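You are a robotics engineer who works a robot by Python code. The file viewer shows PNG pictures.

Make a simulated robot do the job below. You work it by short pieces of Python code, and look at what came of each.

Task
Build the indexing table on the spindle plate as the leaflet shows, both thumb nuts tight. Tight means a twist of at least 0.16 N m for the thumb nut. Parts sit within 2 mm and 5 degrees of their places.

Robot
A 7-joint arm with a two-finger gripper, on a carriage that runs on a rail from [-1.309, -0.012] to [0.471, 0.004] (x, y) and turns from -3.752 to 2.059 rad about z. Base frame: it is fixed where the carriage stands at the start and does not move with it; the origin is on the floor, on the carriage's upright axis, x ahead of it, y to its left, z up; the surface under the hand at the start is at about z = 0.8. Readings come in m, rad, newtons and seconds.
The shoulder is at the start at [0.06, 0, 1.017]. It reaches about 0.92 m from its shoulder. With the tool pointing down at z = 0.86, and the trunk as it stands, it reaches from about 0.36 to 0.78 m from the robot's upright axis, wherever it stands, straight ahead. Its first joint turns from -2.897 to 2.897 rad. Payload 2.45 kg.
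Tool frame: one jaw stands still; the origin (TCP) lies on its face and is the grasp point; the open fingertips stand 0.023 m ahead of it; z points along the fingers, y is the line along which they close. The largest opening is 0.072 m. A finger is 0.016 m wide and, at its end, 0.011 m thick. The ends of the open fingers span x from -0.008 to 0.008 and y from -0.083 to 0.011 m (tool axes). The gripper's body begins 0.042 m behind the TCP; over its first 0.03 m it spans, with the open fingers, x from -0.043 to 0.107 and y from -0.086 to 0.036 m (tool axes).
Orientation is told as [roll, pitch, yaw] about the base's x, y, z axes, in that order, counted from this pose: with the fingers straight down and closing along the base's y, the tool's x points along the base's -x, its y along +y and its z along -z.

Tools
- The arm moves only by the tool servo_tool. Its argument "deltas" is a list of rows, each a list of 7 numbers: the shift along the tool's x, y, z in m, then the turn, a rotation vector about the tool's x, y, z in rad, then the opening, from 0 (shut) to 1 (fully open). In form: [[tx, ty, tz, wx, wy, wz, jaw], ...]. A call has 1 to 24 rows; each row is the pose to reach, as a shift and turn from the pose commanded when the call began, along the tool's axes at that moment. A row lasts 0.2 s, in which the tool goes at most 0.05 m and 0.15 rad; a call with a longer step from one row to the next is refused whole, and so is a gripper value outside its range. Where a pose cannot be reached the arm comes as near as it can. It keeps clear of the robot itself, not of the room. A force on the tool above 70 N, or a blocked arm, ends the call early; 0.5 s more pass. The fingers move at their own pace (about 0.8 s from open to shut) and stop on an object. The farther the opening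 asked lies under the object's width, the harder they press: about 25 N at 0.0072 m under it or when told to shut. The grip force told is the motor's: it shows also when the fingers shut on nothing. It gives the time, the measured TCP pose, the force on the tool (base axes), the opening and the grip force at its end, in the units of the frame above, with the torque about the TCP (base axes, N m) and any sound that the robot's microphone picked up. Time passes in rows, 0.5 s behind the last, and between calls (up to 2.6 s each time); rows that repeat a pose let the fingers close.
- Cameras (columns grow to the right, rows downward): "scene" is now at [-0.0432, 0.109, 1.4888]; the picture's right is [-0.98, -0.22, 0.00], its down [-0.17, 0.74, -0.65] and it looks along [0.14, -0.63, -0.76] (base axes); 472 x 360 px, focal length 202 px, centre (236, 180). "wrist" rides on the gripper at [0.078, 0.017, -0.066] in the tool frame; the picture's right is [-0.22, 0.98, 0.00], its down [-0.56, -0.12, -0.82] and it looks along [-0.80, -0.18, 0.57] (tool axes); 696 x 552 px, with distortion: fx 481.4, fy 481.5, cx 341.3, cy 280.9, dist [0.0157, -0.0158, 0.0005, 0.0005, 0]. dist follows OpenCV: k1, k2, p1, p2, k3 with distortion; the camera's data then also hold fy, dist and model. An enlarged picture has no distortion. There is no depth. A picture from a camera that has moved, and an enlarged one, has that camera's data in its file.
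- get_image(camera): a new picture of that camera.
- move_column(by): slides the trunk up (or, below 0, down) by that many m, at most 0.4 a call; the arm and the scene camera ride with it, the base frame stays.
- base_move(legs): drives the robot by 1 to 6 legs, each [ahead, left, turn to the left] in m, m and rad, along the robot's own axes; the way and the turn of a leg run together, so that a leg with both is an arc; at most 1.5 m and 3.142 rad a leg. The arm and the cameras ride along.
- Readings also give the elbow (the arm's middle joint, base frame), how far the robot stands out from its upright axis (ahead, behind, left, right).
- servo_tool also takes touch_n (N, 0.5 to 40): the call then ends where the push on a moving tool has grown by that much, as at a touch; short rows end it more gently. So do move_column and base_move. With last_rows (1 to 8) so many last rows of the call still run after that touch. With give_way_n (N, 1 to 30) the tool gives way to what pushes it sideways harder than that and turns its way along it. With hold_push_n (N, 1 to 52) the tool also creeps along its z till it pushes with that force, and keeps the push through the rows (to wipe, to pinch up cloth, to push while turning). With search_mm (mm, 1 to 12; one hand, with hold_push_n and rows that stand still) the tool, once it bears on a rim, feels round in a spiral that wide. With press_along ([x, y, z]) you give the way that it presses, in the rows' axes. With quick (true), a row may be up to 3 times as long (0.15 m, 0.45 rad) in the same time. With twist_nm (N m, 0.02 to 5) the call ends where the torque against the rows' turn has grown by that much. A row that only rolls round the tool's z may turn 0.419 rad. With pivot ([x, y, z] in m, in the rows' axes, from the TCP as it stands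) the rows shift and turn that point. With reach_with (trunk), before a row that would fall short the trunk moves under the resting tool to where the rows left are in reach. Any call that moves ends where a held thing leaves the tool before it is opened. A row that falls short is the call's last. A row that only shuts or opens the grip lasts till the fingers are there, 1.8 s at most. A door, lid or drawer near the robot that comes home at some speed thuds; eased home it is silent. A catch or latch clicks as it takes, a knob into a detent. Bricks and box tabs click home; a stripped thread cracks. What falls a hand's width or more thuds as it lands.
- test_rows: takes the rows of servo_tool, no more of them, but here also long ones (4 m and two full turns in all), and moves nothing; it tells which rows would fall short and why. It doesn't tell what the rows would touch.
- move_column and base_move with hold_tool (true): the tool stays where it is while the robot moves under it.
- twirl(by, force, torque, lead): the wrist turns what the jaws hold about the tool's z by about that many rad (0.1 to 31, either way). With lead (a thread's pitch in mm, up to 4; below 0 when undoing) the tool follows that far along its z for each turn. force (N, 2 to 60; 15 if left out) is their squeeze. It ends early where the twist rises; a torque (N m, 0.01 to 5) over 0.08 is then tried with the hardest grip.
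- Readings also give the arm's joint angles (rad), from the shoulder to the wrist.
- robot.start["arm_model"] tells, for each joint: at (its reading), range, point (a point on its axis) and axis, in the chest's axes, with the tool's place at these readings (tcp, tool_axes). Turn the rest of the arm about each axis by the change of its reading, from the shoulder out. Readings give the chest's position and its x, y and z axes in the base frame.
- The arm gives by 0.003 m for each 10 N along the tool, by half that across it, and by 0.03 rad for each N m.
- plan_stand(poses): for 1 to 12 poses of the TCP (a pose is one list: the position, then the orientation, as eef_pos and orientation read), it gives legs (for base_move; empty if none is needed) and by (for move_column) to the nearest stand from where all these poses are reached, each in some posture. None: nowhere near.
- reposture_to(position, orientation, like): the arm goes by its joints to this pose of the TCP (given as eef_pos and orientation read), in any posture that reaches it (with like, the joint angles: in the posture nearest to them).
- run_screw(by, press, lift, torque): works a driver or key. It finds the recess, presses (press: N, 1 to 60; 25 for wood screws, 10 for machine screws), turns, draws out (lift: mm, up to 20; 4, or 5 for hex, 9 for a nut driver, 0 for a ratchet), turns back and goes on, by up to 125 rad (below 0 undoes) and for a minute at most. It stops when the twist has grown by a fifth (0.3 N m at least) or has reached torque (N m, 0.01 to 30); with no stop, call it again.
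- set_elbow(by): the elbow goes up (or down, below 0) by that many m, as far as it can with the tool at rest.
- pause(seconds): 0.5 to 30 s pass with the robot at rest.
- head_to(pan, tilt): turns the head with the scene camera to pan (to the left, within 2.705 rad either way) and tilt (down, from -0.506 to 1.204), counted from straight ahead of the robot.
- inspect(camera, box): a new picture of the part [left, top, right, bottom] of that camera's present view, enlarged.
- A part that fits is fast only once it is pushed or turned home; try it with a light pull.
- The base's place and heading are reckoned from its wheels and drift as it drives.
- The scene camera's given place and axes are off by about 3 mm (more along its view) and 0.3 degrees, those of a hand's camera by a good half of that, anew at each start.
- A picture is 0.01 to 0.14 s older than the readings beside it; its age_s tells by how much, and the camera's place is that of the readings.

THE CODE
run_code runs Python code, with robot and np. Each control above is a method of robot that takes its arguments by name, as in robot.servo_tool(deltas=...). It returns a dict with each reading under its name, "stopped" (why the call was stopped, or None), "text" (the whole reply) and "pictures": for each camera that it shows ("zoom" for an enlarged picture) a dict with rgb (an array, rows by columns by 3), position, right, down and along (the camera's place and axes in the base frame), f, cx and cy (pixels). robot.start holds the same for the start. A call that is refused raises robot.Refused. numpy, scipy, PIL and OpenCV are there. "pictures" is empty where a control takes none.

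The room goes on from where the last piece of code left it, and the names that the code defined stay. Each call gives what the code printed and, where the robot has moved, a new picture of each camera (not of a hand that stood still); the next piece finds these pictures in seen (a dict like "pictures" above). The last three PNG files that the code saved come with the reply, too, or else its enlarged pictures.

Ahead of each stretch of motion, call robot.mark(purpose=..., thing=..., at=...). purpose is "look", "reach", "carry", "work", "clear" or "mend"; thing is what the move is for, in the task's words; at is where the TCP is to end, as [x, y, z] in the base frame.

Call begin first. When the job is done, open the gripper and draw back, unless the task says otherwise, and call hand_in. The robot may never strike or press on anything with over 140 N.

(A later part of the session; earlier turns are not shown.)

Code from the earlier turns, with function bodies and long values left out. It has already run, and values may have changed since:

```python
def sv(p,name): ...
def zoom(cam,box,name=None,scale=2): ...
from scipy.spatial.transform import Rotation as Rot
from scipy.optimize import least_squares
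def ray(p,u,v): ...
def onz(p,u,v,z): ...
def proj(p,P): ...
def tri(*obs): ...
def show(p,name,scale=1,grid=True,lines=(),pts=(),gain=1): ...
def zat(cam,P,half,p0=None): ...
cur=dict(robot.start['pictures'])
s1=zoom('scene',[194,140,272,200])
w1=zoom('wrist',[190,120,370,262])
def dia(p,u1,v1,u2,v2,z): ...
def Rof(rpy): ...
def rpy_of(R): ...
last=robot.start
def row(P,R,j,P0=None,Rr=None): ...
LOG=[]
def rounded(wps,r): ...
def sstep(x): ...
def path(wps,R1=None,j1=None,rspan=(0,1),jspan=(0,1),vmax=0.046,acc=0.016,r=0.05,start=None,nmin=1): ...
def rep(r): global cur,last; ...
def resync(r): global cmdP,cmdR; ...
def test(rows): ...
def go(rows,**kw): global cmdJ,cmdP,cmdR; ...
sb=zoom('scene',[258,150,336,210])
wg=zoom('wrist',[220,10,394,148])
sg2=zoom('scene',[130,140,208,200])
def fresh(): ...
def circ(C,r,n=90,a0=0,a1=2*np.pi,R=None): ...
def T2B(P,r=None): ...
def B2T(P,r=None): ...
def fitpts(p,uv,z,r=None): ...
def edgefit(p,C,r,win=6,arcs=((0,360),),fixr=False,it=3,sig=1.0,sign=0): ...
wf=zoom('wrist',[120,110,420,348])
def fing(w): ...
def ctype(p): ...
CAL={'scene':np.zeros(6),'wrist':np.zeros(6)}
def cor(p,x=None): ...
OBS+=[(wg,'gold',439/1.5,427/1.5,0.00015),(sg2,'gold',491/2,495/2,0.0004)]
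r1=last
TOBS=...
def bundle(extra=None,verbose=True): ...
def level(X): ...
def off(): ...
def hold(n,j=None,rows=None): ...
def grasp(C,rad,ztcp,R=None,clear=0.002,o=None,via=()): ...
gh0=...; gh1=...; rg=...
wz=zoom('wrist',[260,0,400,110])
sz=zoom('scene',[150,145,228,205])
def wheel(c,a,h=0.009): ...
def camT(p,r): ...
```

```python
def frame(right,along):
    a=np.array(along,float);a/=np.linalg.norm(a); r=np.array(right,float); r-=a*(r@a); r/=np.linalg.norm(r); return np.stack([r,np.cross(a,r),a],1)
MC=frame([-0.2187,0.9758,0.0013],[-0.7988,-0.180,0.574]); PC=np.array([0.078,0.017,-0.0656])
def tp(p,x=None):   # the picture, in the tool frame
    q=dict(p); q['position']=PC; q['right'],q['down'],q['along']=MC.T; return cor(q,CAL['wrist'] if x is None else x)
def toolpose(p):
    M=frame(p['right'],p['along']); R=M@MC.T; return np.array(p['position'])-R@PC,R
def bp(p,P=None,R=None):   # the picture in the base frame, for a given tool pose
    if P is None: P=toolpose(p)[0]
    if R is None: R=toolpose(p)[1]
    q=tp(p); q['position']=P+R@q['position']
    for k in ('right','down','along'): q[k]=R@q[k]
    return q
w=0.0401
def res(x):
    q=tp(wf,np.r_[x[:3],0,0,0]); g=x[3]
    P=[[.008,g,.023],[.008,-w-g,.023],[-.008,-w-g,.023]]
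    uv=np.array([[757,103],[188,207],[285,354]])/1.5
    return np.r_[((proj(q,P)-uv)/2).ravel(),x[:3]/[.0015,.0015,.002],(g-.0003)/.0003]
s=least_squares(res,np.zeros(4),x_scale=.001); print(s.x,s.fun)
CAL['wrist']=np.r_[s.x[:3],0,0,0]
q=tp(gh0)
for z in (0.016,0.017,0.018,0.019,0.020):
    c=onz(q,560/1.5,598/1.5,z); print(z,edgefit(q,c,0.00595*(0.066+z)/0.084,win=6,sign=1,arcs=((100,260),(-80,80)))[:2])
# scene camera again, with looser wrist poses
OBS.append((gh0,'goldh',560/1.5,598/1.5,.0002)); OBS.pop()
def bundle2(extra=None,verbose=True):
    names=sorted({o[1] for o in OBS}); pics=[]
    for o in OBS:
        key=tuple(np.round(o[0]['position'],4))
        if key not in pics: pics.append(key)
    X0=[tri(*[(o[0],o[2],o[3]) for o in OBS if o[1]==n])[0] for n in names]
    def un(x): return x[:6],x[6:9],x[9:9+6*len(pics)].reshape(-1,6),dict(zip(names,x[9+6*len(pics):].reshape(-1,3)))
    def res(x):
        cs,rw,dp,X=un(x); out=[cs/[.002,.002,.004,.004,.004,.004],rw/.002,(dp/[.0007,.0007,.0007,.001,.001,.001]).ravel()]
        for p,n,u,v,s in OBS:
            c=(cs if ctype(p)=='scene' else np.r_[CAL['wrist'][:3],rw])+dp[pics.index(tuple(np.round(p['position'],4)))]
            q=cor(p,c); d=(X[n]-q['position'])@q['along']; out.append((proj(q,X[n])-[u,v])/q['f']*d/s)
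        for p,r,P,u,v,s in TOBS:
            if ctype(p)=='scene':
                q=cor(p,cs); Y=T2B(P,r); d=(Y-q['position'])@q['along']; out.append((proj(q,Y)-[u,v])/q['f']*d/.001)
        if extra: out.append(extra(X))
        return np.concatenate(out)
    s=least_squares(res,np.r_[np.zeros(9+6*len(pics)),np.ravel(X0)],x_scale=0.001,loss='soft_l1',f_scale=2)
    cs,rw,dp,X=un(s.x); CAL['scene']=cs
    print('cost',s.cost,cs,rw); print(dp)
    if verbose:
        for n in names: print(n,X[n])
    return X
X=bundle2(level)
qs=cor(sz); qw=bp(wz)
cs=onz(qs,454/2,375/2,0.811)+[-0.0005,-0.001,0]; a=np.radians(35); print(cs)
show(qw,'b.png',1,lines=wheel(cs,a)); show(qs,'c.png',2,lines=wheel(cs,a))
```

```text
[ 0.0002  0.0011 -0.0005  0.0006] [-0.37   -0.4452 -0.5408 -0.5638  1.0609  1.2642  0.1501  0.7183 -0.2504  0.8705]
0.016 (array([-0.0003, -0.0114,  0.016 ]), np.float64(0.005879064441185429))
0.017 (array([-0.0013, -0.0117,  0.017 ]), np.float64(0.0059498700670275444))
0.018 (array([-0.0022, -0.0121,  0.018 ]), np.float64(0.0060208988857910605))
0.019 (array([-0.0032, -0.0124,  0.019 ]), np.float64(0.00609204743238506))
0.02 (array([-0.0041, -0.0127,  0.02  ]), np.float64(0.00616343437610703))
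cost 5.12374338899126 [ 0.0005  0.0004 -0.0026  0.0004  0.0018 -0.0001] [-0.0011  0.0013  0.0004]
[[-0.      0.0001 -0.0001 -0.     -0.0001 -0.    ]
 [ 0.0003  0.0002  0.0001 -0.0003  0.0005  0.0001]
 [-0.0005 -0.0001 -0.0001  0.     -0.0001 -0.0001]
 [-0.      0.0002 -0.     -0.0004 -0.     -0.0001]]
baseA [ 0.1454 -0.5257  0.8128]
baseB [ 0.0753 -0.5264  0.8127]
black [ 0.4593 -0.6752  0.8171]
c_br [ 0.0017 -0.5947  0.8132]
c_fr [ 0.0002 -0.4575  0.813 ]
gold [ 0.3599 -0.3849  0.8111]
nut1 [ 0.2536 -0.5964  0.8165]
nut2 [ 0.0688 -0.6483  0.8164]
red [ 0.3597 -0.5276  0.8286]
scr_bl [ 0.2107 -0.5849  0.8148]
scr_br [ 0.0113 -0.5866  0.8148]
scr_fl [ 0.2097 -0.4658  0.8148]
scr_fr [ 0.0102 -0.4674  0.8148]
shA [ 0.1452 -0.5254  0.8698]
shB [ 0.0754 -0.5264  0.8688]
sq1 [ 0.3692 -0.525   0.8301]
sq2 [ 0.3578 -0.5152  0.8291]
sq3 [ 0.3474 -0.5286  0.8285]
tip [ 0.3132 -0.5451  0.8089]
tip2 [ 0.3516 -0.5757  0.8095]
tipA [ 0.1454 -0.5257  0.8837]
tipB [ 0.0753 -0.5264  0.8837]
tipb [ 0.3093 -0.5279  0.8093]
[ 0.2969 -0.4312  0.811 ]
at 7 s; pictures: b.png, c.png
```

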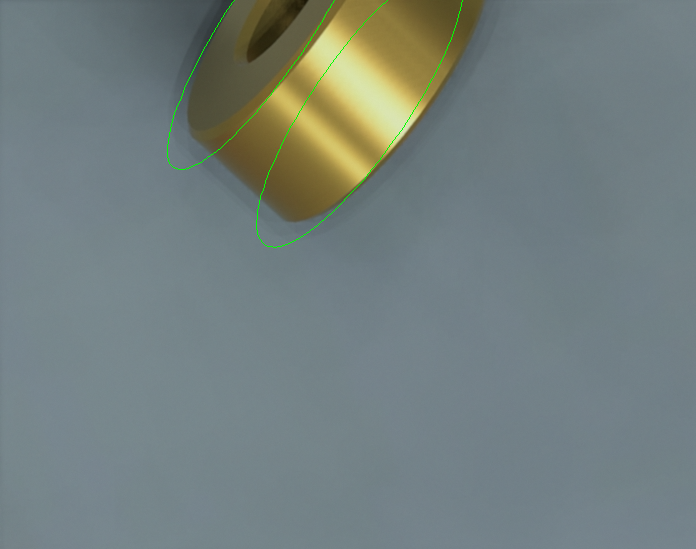

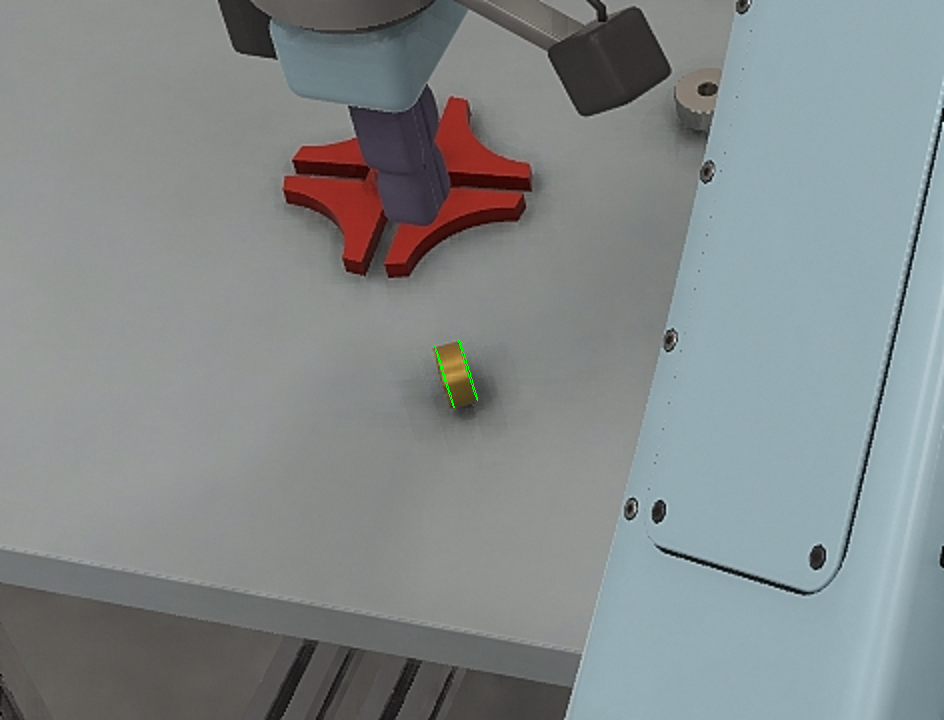

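```python
cmdR=Rof(last['orientation']); cmdP=toolpose(wz)[0]*0.5+np.array(last['eef_pos'])*0.5; cmdJ=0.0
cs=np.array([0.2966,-0.4305,0.812]); a=np.radians(35); n=np.array([np.cos(a),np.sin(a),0])
Rm=Rof([0,0,a-np.pi/2])
S=cs+n*0.0115; S[2]=0.8445
rows=path([S+[0,0,0.04],S],R1=Rm,j1=0.75,rspan=(0,0.75),jspan=(0,0.5),acc=0.008,r=0.03)
test(rows)
robot.mark(purpose='mend',thing='gold spacer',at=S.tolist())
go(rows); fresh()
print(toolpose(cur['wrist'])[0])
wz2=zoom('wrist',[200,70,400,229]); show(wz2,'a.png',1.5)
```

```text
11 rows: every row is in reach
stopped: None | t 9.9 pos [0.3073, -0.4232, 0.8453] rpy [0.0, -0.002, -0.957] F [0.5, 0.7, 0.0] M [0.02, 0.01, 0.0] w 0.0541 g 0.0
  q [-1.497, -0.96, -2.246, 1.901, -1.299, 0.976, 0.527] chest [-0.0003, 0.0014, 1.0164] | cmd [ 0.306  -0.4239  0.8445] [ 0.      0.     -0.9599]
  > joints allow a turn about the tool's z of: [2.618, -3.491]
[ 0.3091 -0.4236  0.8444]
at 10 s; pictures: scene, wrist, a.png
```

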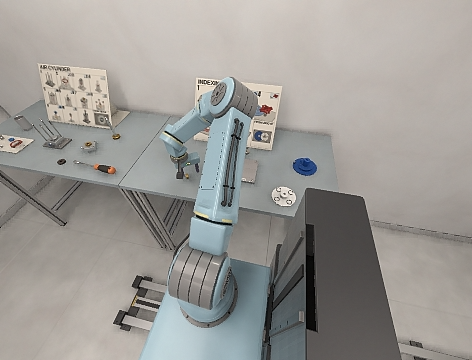

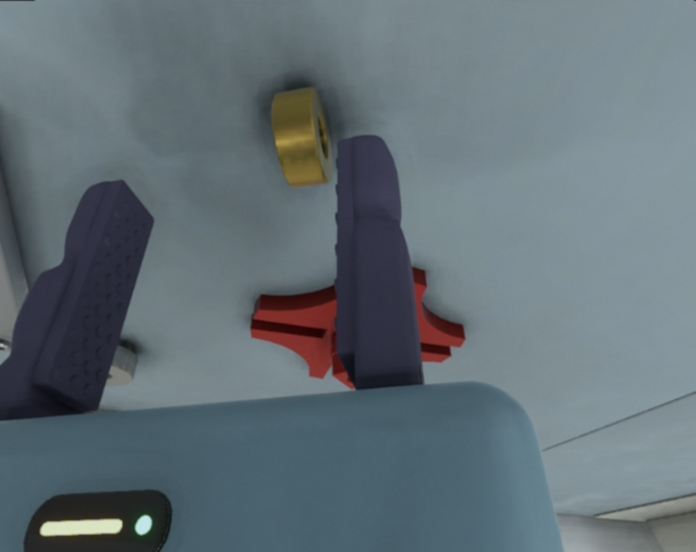

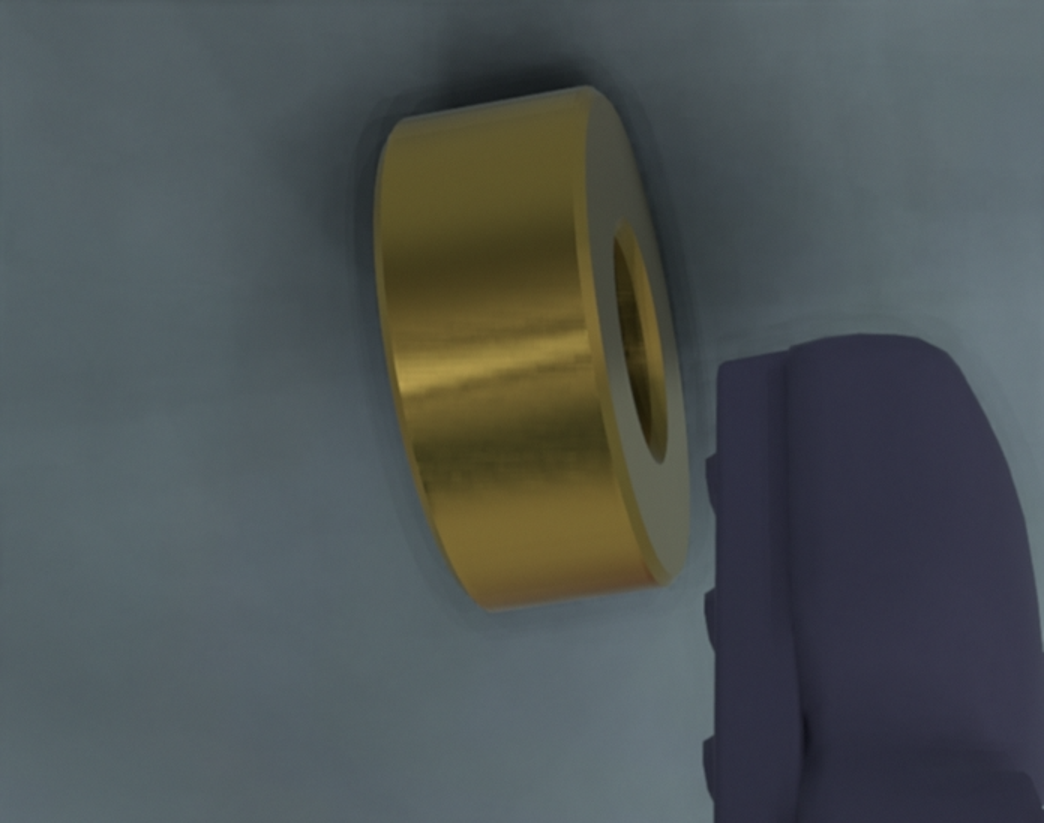

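```python
q=tp(wz2)
def wheelT(c,a,h):
    n=np.array([np.sin(a),np.cos(a),0]); M=np.stack([np.cross([0,0,1],n),[0,0,1],n],1)
    return [circ(c+n*s*(h/2-.0005),0.012,R=M,n=400) for s in (-1,1)]+[circ(c+n*h/2,0.0059,R=M,n=400)]
obs=[(0,[(403,119),(380,165),(375,230),(388,360),(418,480),(450,560),(487,610)]),(1,[(588,86),(575,140),(575,230),(592,380),(620,500),(660,586)]),(2,[(622,221),(661,463),(666,410),(652,300),(637,235)])]
def res(x):
    L=wheelT(x[:3],x[3],x[4]); out=[]
    for i,pts in obs:
        uv=proj(q,L[i])*1.5
        for p in pts: out.append(np.min(np.linalg.norm(uv-p,axis=1))*(0.3 if i==1 else 1))
    return out
s=least_squares(res,[0,-0.011,0.033,0,0.009],x_scale=[.001,.001,.001,.02,.001]); print(s.x,s.fun)
show(q,'a.png',1.5,lines=wheelT(s.x[:3],s.x[3],s.x[4]))
print(T2B(s.x[:3]))
```

```text
[ 0.0002 -0.0104  0.0357 -0.0285  0.0104] [0.791  0.5491 2.5087 2.2334 1.3293 3.5618 0.5132 0.3315 0.3285 0.7178 1.4878 1.3378 1.0184 2.8275 1.7146 1.5853 1.3025 1.6416]
[ 0.2987 -0.4291  0.8096]
at 10 s; pictures: a.png
```

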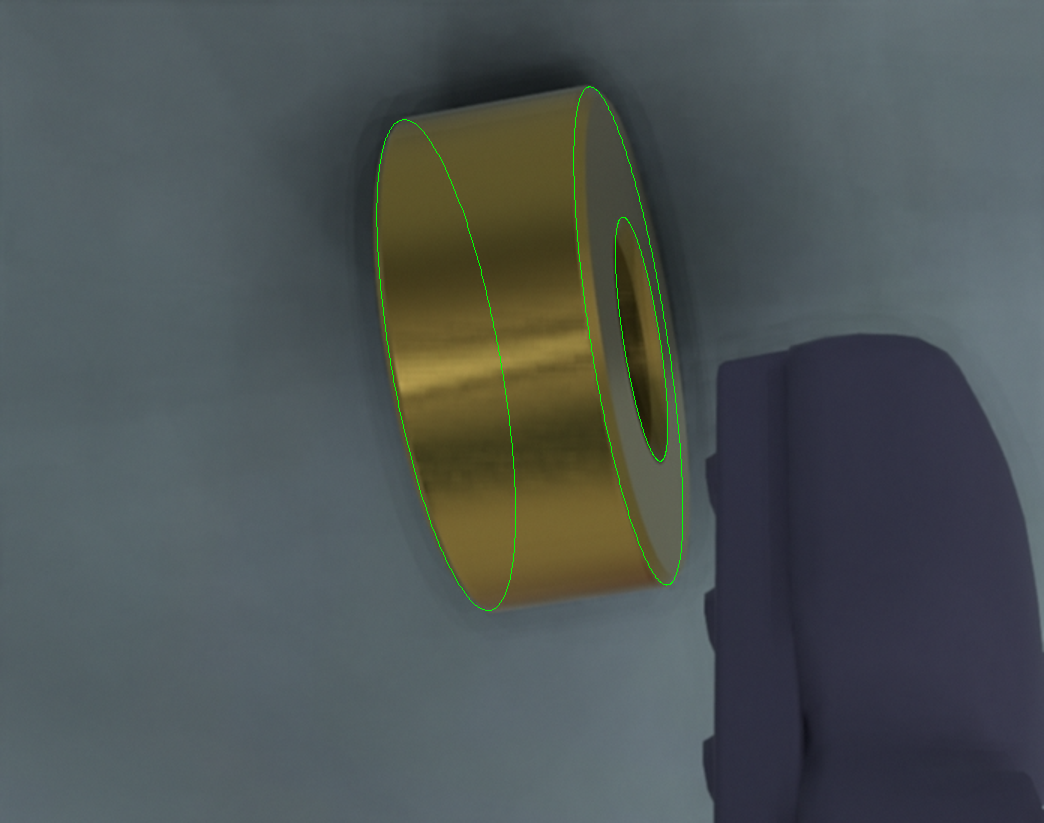

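```python
y=cmdR[:,1]; P=cmdP.copy()
rows=[(P-y*d-[0,0,dz],cmdR,cmdJ) for d,dz in ((0.0005,0.003),(0.003,0.005),(0.007,0.005),(0.011,0.005),(0.015,0.005),(0.018,0.005))]
robot.mark(purpose='mend',thing='gold spacer',at=rows[-1][0].tolist())
go(rows); fresh()
```

```text
stopped: None | t 11.5 pos [0.2933, -0.4341, 0.8402] rpy [0.001, -0.003, -0.957] F [0.2, 0.2, -0.5] M [0.01, -0.04, 0.01] w 0.0541 g 0.0
  q [-1.466, -0.969, -2.257, 1.895, -1.304, 0.969, 0.49] chest [-0.0003, 0.0014, 1.0164] | cmd [ 0.2913 -0.4342  0.8395] [ 0.      0.     -0.9599]
  > joints allow a turn about the tool's z of: [2.618, -3.491]
at 12 s; pictures: scene, wrist
```

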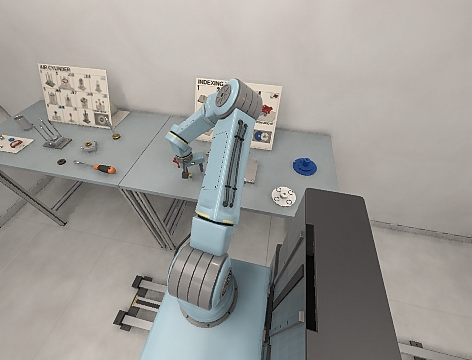

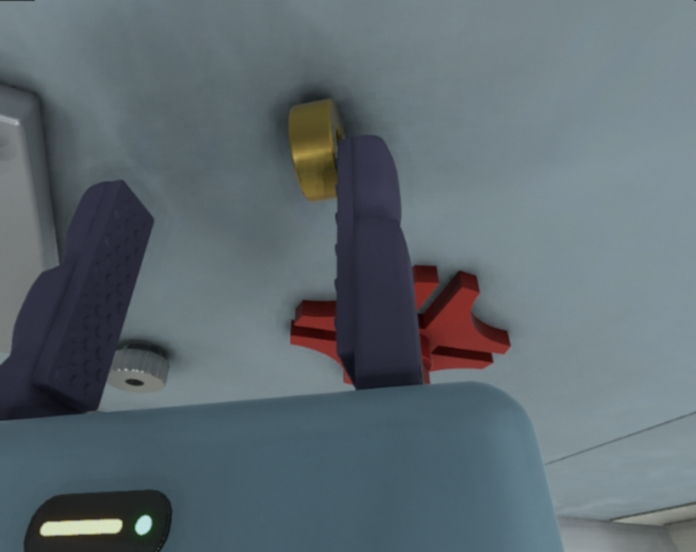

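```python
Rv=cmdR.copy(); y=Rv[:,1]; P=cmdP-[0,0,0.0035]
piv=P+Rv[:,2]*0.0385
rows=[(P,Rv,0.45),(P,Rv,0.2),(P,Rv,0.09),(P,Rv,0.09),(P,Rv,0.09)]
def tilt(th): return Rv@Rot.from_rotvec([th,0,0]).as_matrix()
for th in (0.08,0.21,0.35,0.49,0.62,0.70):
    Rt=tilt(th); rows.append((piv-Rt[:,2]*0.0385+[0,0,0.0012],Rt,0.09))
Pt=rows[-1][0]
rows+=[(Pt,Rt,0.35),(Pt-Rt[:,2]*0.004,Rt,0.55),(Pt-Rt[:,2]*0.012,Rt,0.55)]
E=piv+y*0.027; E[2]=0.850
P1=Pt-Rt[:,2]*0.012
for k,th in enumerate((0.62,0.49,0.35,0.21,0.08,0)):
    f=(k+1)/6; Rk=tilt(th)
    tip=(P1+Rt[:,2]*0.023)*(1-f)+(E+Rv[:,2]*0.023)*f+[0,0,0.006*np.sin(np.pi*f)]
    rows.append((tip-Rk[:,2]*0.023,Rk,0.55))
test(rows)
print(np.array([r[0] for r in rows]))
```

```text
20 rows: every row is in reach
[[ 0.2913 -0.4342  0.836 ]
 [ 0.2913 -0.4342  0.836 ]
 [ 0.2913 -0.4342  0.836 ]
 [ 0.2913 -0.4342  0.836 ]
 [ 0.2913 -0.4342  0.836 ]
 [ 0.2938 -0.4325  0.8371]
 [ 0.2978 -0.4296  0.8364]
 [ 0.3021 -0.4267  0.8349]
 [ 0.3061 -0.4238  0.8327]
 [ 0.3096 -0.4214  0.83  ]
 [ 0.3116 -0.42    0.8281]
 [ 0.3116 -0.42    0.8281]
 [ 0.3137 -0.4185  0.8312]
 [ 0.3179 -0.4156  0.8373]
 [ 0.318  -0.4155  0.8427]
 [ 0.3172 -0.4161  0.8476]
 [ 0.3161 -0.4169  0.851 ]
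 [ 0.3148 -0.4178  0.8523]
 [ 0.3136 -0.4186  0.8517]
 [ 0.3134 -0.4187  0.85  ]]
at 12 s; pictures: scene, wrist
```

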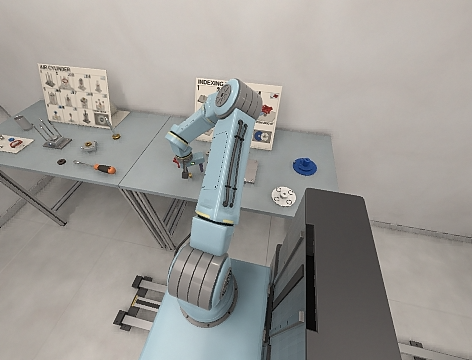

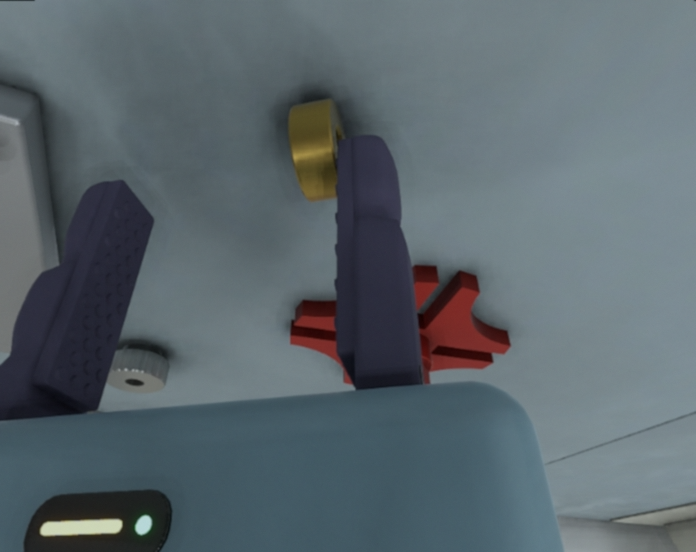

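```python
wz3=zoom('wrist',[240,80,400,207]); q=tp(wz3)
show(q,'a.png',1.5,lines=wheelT(np.array([0.0002,-0.0052,0.0305]),-0.02,0.0104),gain=1.3)
```

```text
at 12 s; pictures: a.png
```

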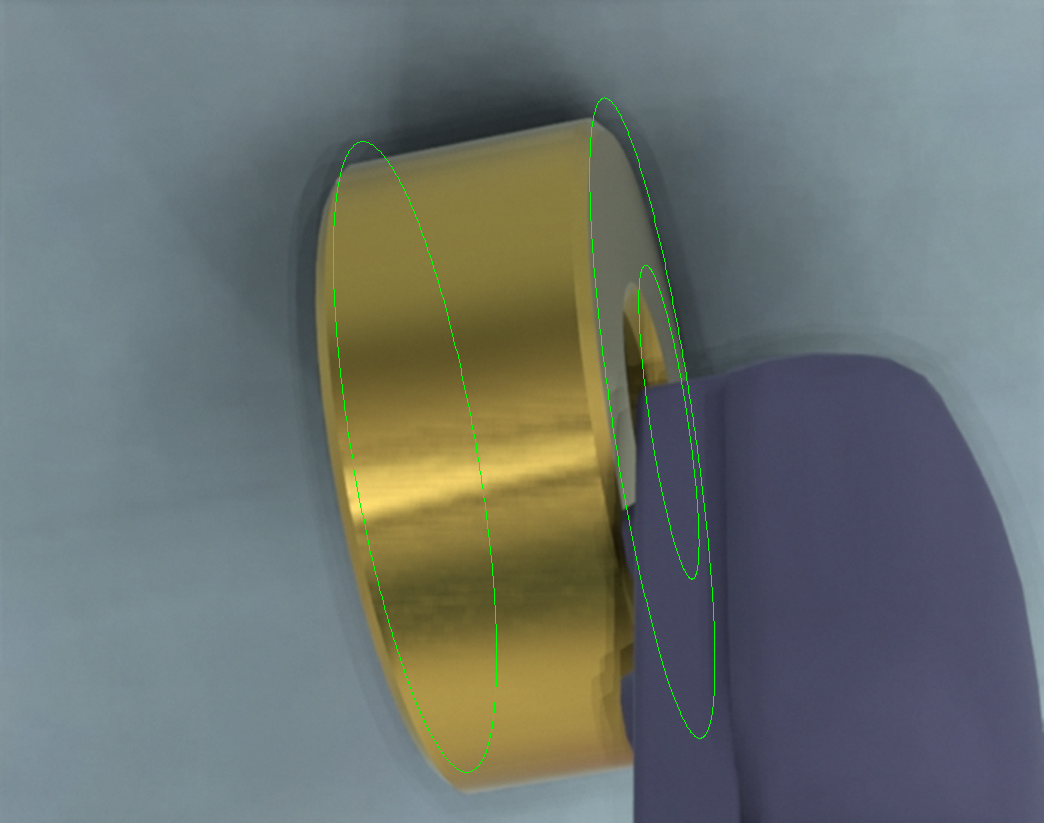

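```python
robot.mark(purpose='mend',thing='gold spacer',at=E.tolist())
go(rows); fresh()
```

```text
stopped: None | t 16.7 pos [0.3146, -0.4189, 0.8507] rpy [-0.002, 0.0, -0.961] F [-0.2, -0.5, -0.1] M [0.0, -0.01, 0.0] w 0.0395 g 0.1
  q [-1.361, -1.196, -1.904, 1.904, -1.684, 1.361, 0.576] chest [0.0003, 0.0003, 1.0183] | cmd [ 0.3134 -0.4187  0.85  ] [ 0.      0.     -0.9599]
  > joints allow a turn about the tool's z of: [2.443, -3.491]
at 17 s; pictures: scene, wrist
```

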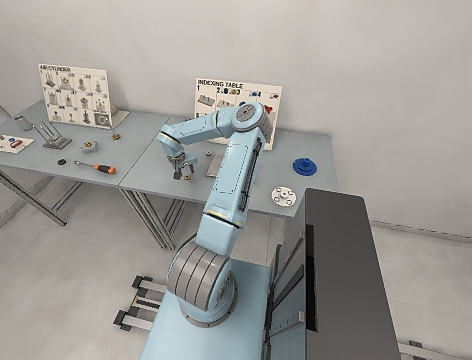

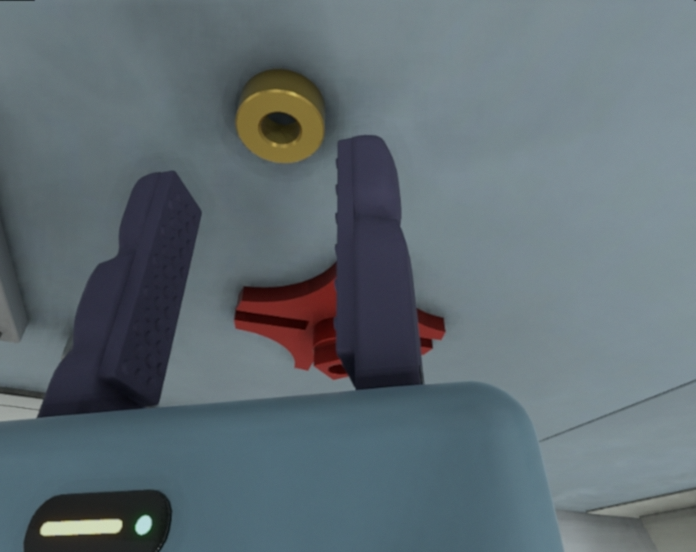

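```python
wz4=zoom('wrist',[200,50,380,193]); q=tp(wz4)
for z in (0.040,0.041,0.042,0.043,0.044):
    u,v=(280-200)*3.86,(127-50)*3.86
    c=onz(q,u,v,z); C,rr,e=edgefit(q,c,0.00595*(0.066+z)/0.107,win=8,sign=1); print(z,C,rr,e)
c=edgefit(q,onz(q,u,v,0.042),0.00595,win=8,sign=1)[0]
show(q,'a.png',1.5,lines=[circ(c,0.00595),circ(c+[0,0,.0005],0.012),circ(c+[0,0,.0095],0.012)])
print(toolpose(cur['wrist'])[0])
```

```text
0.04 [ 0.0018 -0.0166  0.04  ] 0.005300322233847934 4.545307109197214e-05
0.041 [ 0.0011 -0.017   0.041 ] 0.005348929664041202 4.5782780793738546e-05
0.042 [ 0.0003 -0.0173  0.042 ] 0.005398484804889205 4.6119206150537894e-05
0.043 [-0.0004 -0.0176  0.043 ] 0.005447883886586265 4.644881661243234e-05
0.044 [-0.0011 -0.0179  0.044 ] 0.005497288815030476 4.677815102422864e-05
[ 0.3147 -0.4194  0.8499]
at 17 s; pictures: a.png
```

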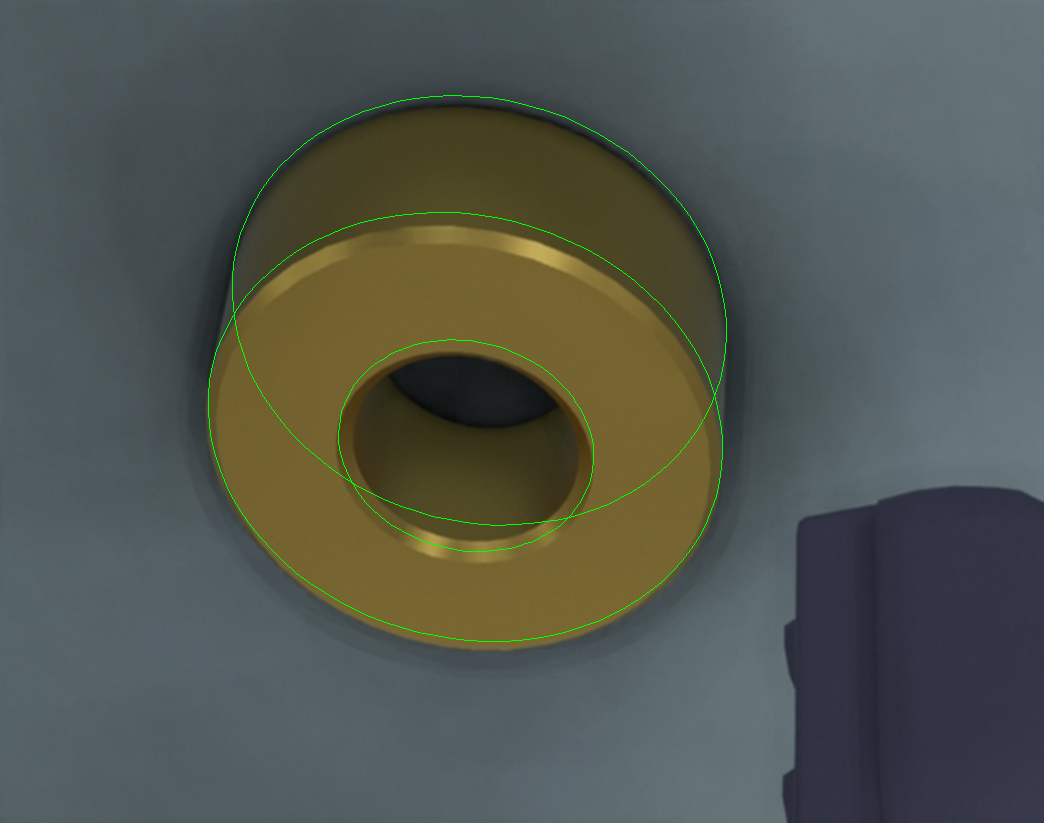

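```python
def trows(L,j=None):
    return [(cmdP+cmdR@np.array(d[:3]),cmdR,(cmdJ if j is None else j) if len(d)<4 else d[3]) for d in L]
L=[(-0.0008,-0.003,0.005),(-0.001,-0.0038,0.010),(-0.001,-0.0038,0.015),(-0.001,-0.0038,0.020),(-0.001,-0.0038,0.024)]+[(-0.001,-0.0038,z) for z in np.arange(0.0255,0.035,0.001)]
rows=trows(L); P_before=cmdP.copy()
robot.mark(purpose='mend',thing='gold spacer',at=[0.3110,-0.4210,0.821])
r=go(rows,touch_n=2.5); fresh(); print(toolpose(cur['wrist'])[0])
wz5=zoom('wrist',[200,110,380,253]); show(wz5,'a.png',1.5)
```

```text
stopped: stopped in row 10: the force on the tool changed by as much as was asked; the commanded pose now lies on the row's line, as far along as the tool got | t 19.2 pos [0.3128, -0.424, 0.8229] rpy [-0.004, 0.0, -0.961] F [0.5, 0.6, -0.2] M [0.03, -0.02, -0.02] w 0.0395 g 0.0
  q [-1.37, -1.237, -1.946, 1.895, -1.723, 1.328, 0.595] chest [0.0005, 0.0004, 1.0183] | cmd [ 0.3128 -0.424   0.8229] [ 0.      0.     -0.9599]
  > joints allow a turn about the tool's z of: [2.443, -3.491]
  > stopped in row 10: the force on the tool changed by as much as was asked; the commanded pose now lies on the row's line, as far along as the tool got
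[ 0.313  -0.4235  0.8227]
at 19 s; pictures: scene, wrist, a.png
```

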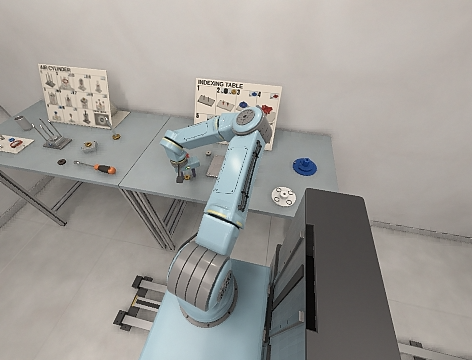

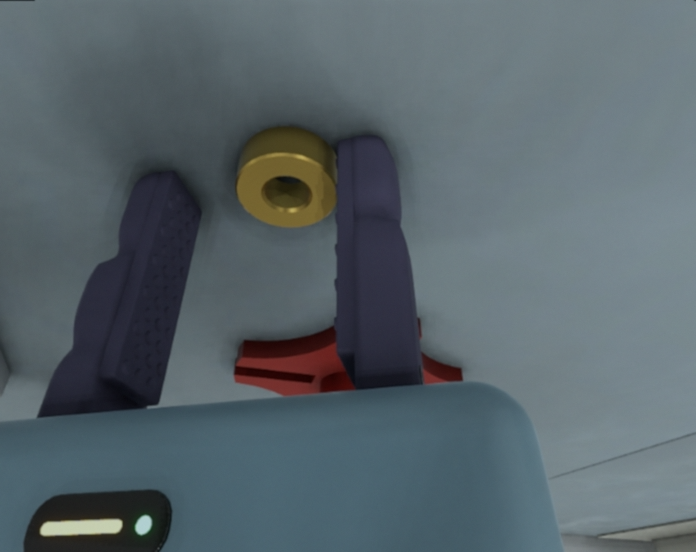

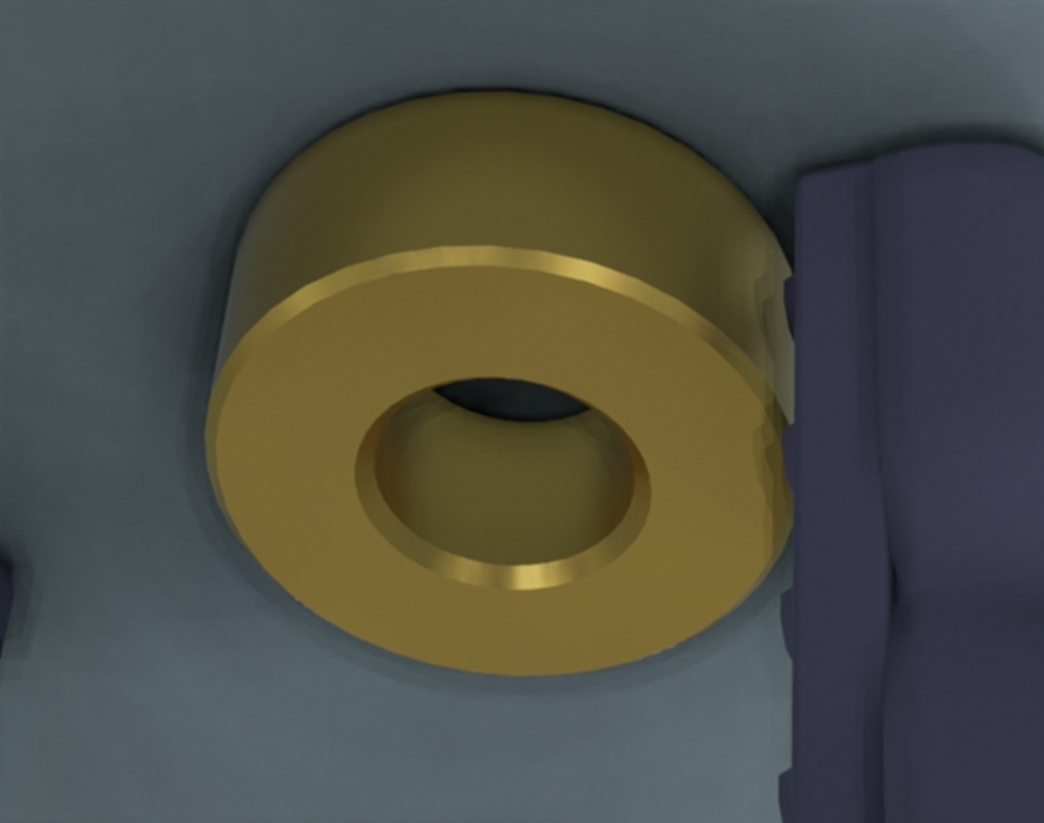

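```python
cmdP=P_before+cmdR@np.array([-0.001,-0.0038,0.0275])
q=tp(wz5)
def ellfit(q,uv,z): return fitpts(q,np.array(uv)/1.5,z)
hole5=[(355,472),(500,377),(651,492),(525,590),(385,412),(610,420),(620,556),(400,549)]
top5=[(215,445),(490,265),(530,675),(300,312),(680,318),(700,627),(300,598)]
hole4=[(336,445),(455,351),(594,463),(478,563),(365,385),(560,392),(565,530),(375,520)]
for z in (0.012,0.013,0.014,0.015,0.016):
    C,rr,e=ellfit(q,hole5,z); C,rr,e=edgefit(q,C,rr,win=3); print(z,C,rr,e,ellfit(q,top5,z)[:2])
    C,rr,e=ellfit(tp(wz4),hole4,z+0.0275); C,rr,e=edgefit(tp(wz4),C,rr,win=3); print('    ',C+[0.001,0.0038,0],rr)
C,rr,e=ellfit(q,hole5,0.013); C,rr,e=edgefit(q,C,rr,win=3)
show(q,'a.png',1.5,lines=[circ(C,rr),circ(C+[0,0,.0005],0.0116),circ(C+[0,0,.0095],0.0116)])
```

```text
0.012 [ 0.004  -0.0121  0.012 ] 0.005794828796137724 1.5172671445353673e-05 (array([ 0.0042, -0.0121,  0.012 ]), np.float64(0.011122924506858893))
     [ 0.0024 -0.013   0.0395] 0.005846385599820339
0.013 [ 0.0031 -0.0125  0.013 ] 0.0058683011638756034 1.5467525683667948e-05 (array([ 0.0032, -0.0125,  0.013 ]), np.float64(0.011264008610588006))
     [ 0.0017 -0.0133  0.0405] 0.0059014109926329335
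0.014 [ 0.0022 -0.0129  0.014 ] 0.005942084728121774 1.545635510170505e-05 (array([ 0.0023, -0.0128,  0.014 ]), np.float64(0.011405088673109355))
     [ 0.001  -0.0136  0.0415] 0.005956396986320365
0.015 [ 0.0012 -0.0133  0.015 ] 0.006015690686521003 1.5805730522087946e-05 (array([ 0.0014, -0.0132,  0.015 ]), np.float64(0.011546164697441347))
     [ 0.0003 -0.0139  0.0425] 0.006011420784525578
0.016 [ 0.0003 -0.0136  0.016 ] 0.006088982876471823 1.631796724529391e-05 (array([ 0.0004, -0.0136,  0.016 ]), np.float64(0.01168723668257727))
     [-0.0004 -0.0142  0.0435] 0.006066444270205156
at 19 s; pictures: a.png
```

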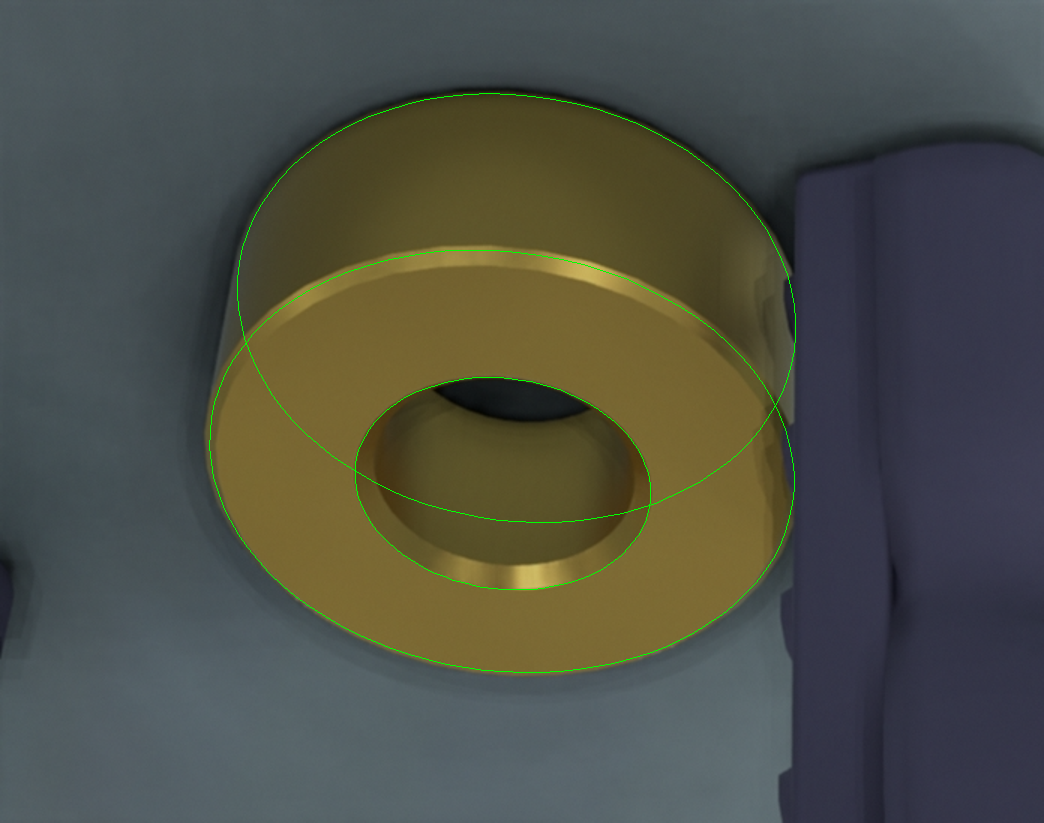

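```python
JG=0.275
rows=trows([(0.0015,-0.0002,-0.0006,0.45),(0.0025,-0.0006,-0.0005,0.36),(0.0025,-0.0006,-0.0003,JG),(0.0025,-0.0006,-0.0003,JG),(0.0025,-0.0006,-0.0003,JG),(0.0025,-0.0006,-0.003,JG),(0.0025,-0.0006,-0.008,JG),(0.0025,-0.0006,-0.012,JG)])
robot.mark(purpose='mend',thing='gold spacer',at=rows[-1][0].tolist())
r=go(rows); fresh(); gh2=zoom('wrist',[200,110,380,253]); show(gh2,'a.png',1.5)
```

```text
stopped: None | t 21.2 pos [0.3093, -0.419, 0.8363] rpy [-0.004, 0.0, -0.961] F [0.1, 0.6, -0.3] M [0.04, 0.01, -0.02] w 0.0232 g 10.2
  q [-1.36, -1.216, -1.93, 1.908, -1.705, 1.337, 0.59] chest [0.0005, 0.0005, 1.0183] | cmd [ 0.3089 -0.42    0.8345] [ 0.      0.     -0.9599]
  > joints allow a turn about the tool's z of: [2.443, -3.491]
at 21 s; pictures: scene, wrist, a.png
```

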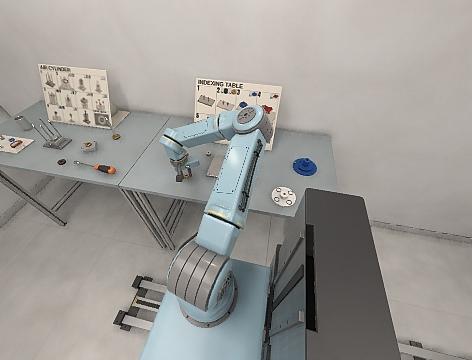

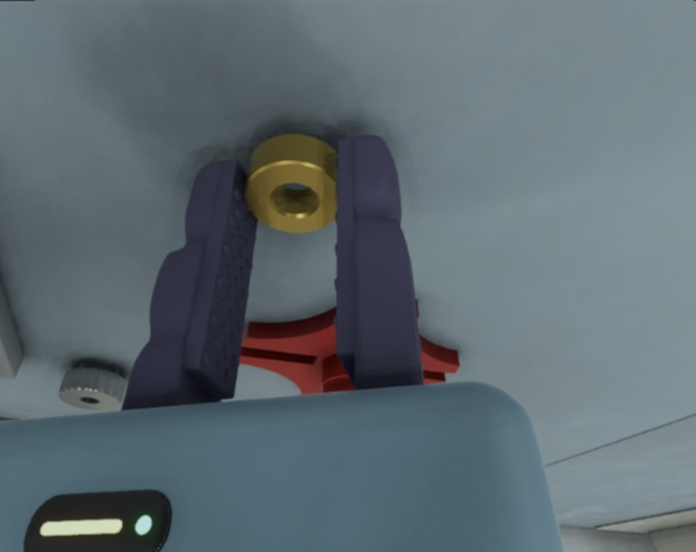

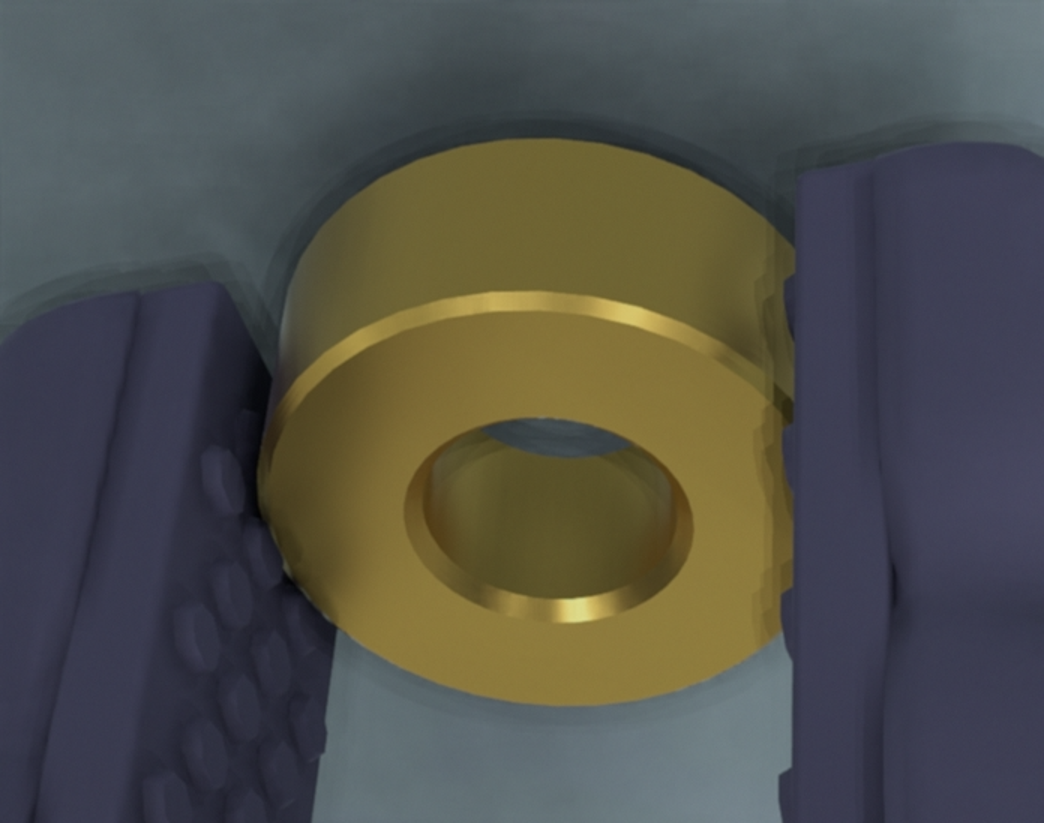

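```python
gh3=zoom('wrist',[200,110,380,253])
hole=[(405,512),(545,417),(694,530),(565,622),(435,450),(655,460),(660,590),(450,585)]
for p in (gh2,gh3):
    q=tp(p)
    for z in (0.0135,0.015,0.016):
        C,rr,e=ellfit(q,hole,z); C,rr,e=edgefit(q,C,rr,win=4); print(z,C,rr,e)
print(gh2['position'],gh3['position'],np.abs(gh2['rgb'].astype(float)-gh3['rgb']).mean())
show(gh3,'a.png',1.5)
```

```text
0.0135 [ 0.0002 -0.0115  0.0135] 0.00587571278631245 1.165547397140223e-06
0.015 [-0.0012 -0.0121  0.015 ] 0.005985655444705048 1.174367903751354e-06
0.016 [-0.0022 -0.0124  0.016 ] 0.006058854107617265 1.2154702165724333e-06
0.0135 [ 0.0002 -0.0115  0.0135] 0.005876411960881453 7.251619247774371e-07
0.015 [-0.0012 -0.0121  0.015 ] 0.00598613212102638 9.980587270122868e-07
0.016 [-0.0022 -0.0124  0.016 ] 0.006059503055336555 1.0041237948894659e-06
[ 0.2815 -0.3462  0.8997] [ 0.2815 -0.3462  0.8997] 1.1619009484328873
at 21 s; pictures: a.png
```

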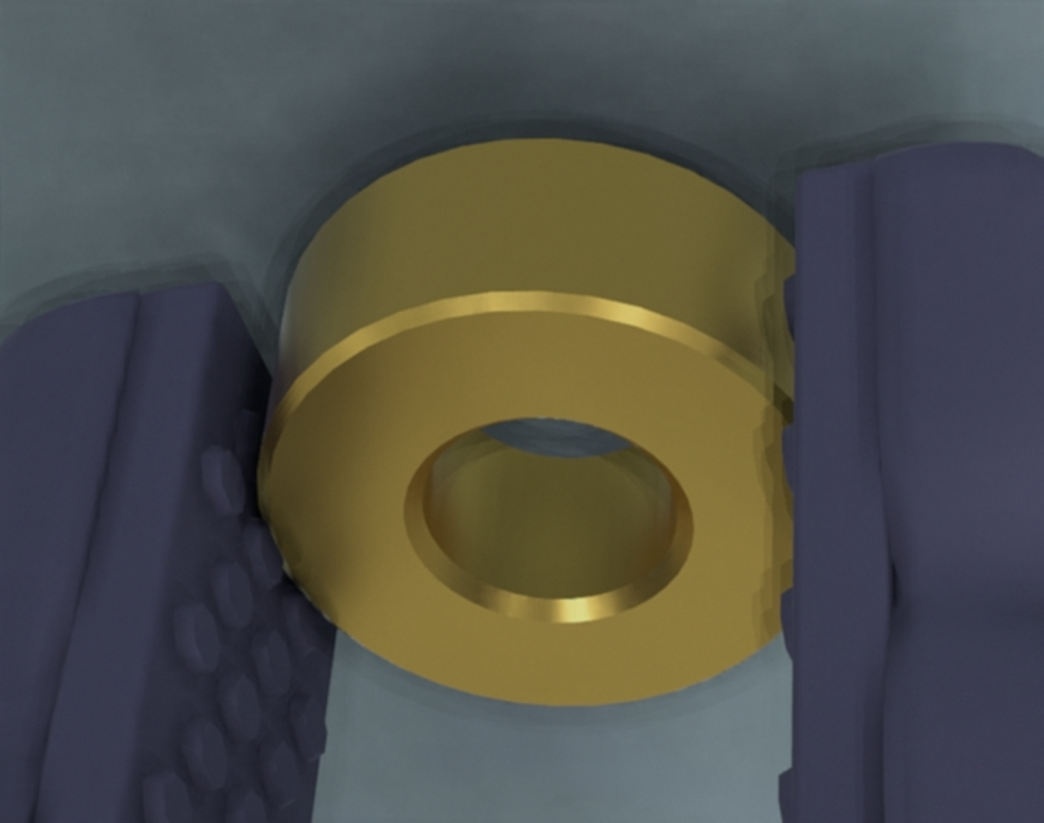

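```python
CAL['wrist'][:3]+=MC.T@np.array([-0.0014,-0.0006,0.0015]); print(CAL)
inh=np.array([0.0,-0.0116,0.0237])  # bottom centre of the held part, tool frame
A=np.array([0.146,-0.527,0.8825]); B=np.array([0.076,-0.5277,0.8825])
H=A+[0,0,0.016]-cmdR@inh-[0.001,0,0.001]
rows=path([[cmdP[0]-0.03,cmdP[1]-0.02,0.93],H+[0.03,0.02,0.008],H],r=0.07,vmax=0.028,acc=0.008)
test(rows)
robot.mark(purpose='carry',thing='gold spacer',at=[H[0],H[1],0.843])
r=go(rows); fresh(); print(toolpose(cur['wrist'])[0])
ga=zoom('wrist',[190,40,440,238]); show(ga,'a.png',1.5)
```

```text
{'scene': array([ 0.0005,  0.0004, -0.0026,  0.0004,  0.0018, -0.0001]), 'wrist': array([-0.0001,  0.0007,  0.0016,  0.    ,  0.    ,  0.    ])}
12 rows: every row is in reach
stopped: None | t 23.9 pos [0.1566, -0.5196, 0.9219] rpy [-0.004, 0.0, -0.961] F [-0.2, -0.5, -1.2] M [-0.01, 0.01, -0.03] w 0.0232 g 9.6
  q [-1.038, -1.086, -1.878, 1.73, -1.534, 1.457, 0.01] chest [0.0005, 0.0005, 1.0181] | cmd [ 0.1545 -0.5203  0.9212] [ 0.      0.     -0.9599]
  > joints allow a turn about the tool's z of: [2.967, -2.967]
[ 0.1556 -0.519   0.9206]
at 24 s; pictures: scene, wrist, a.png
```

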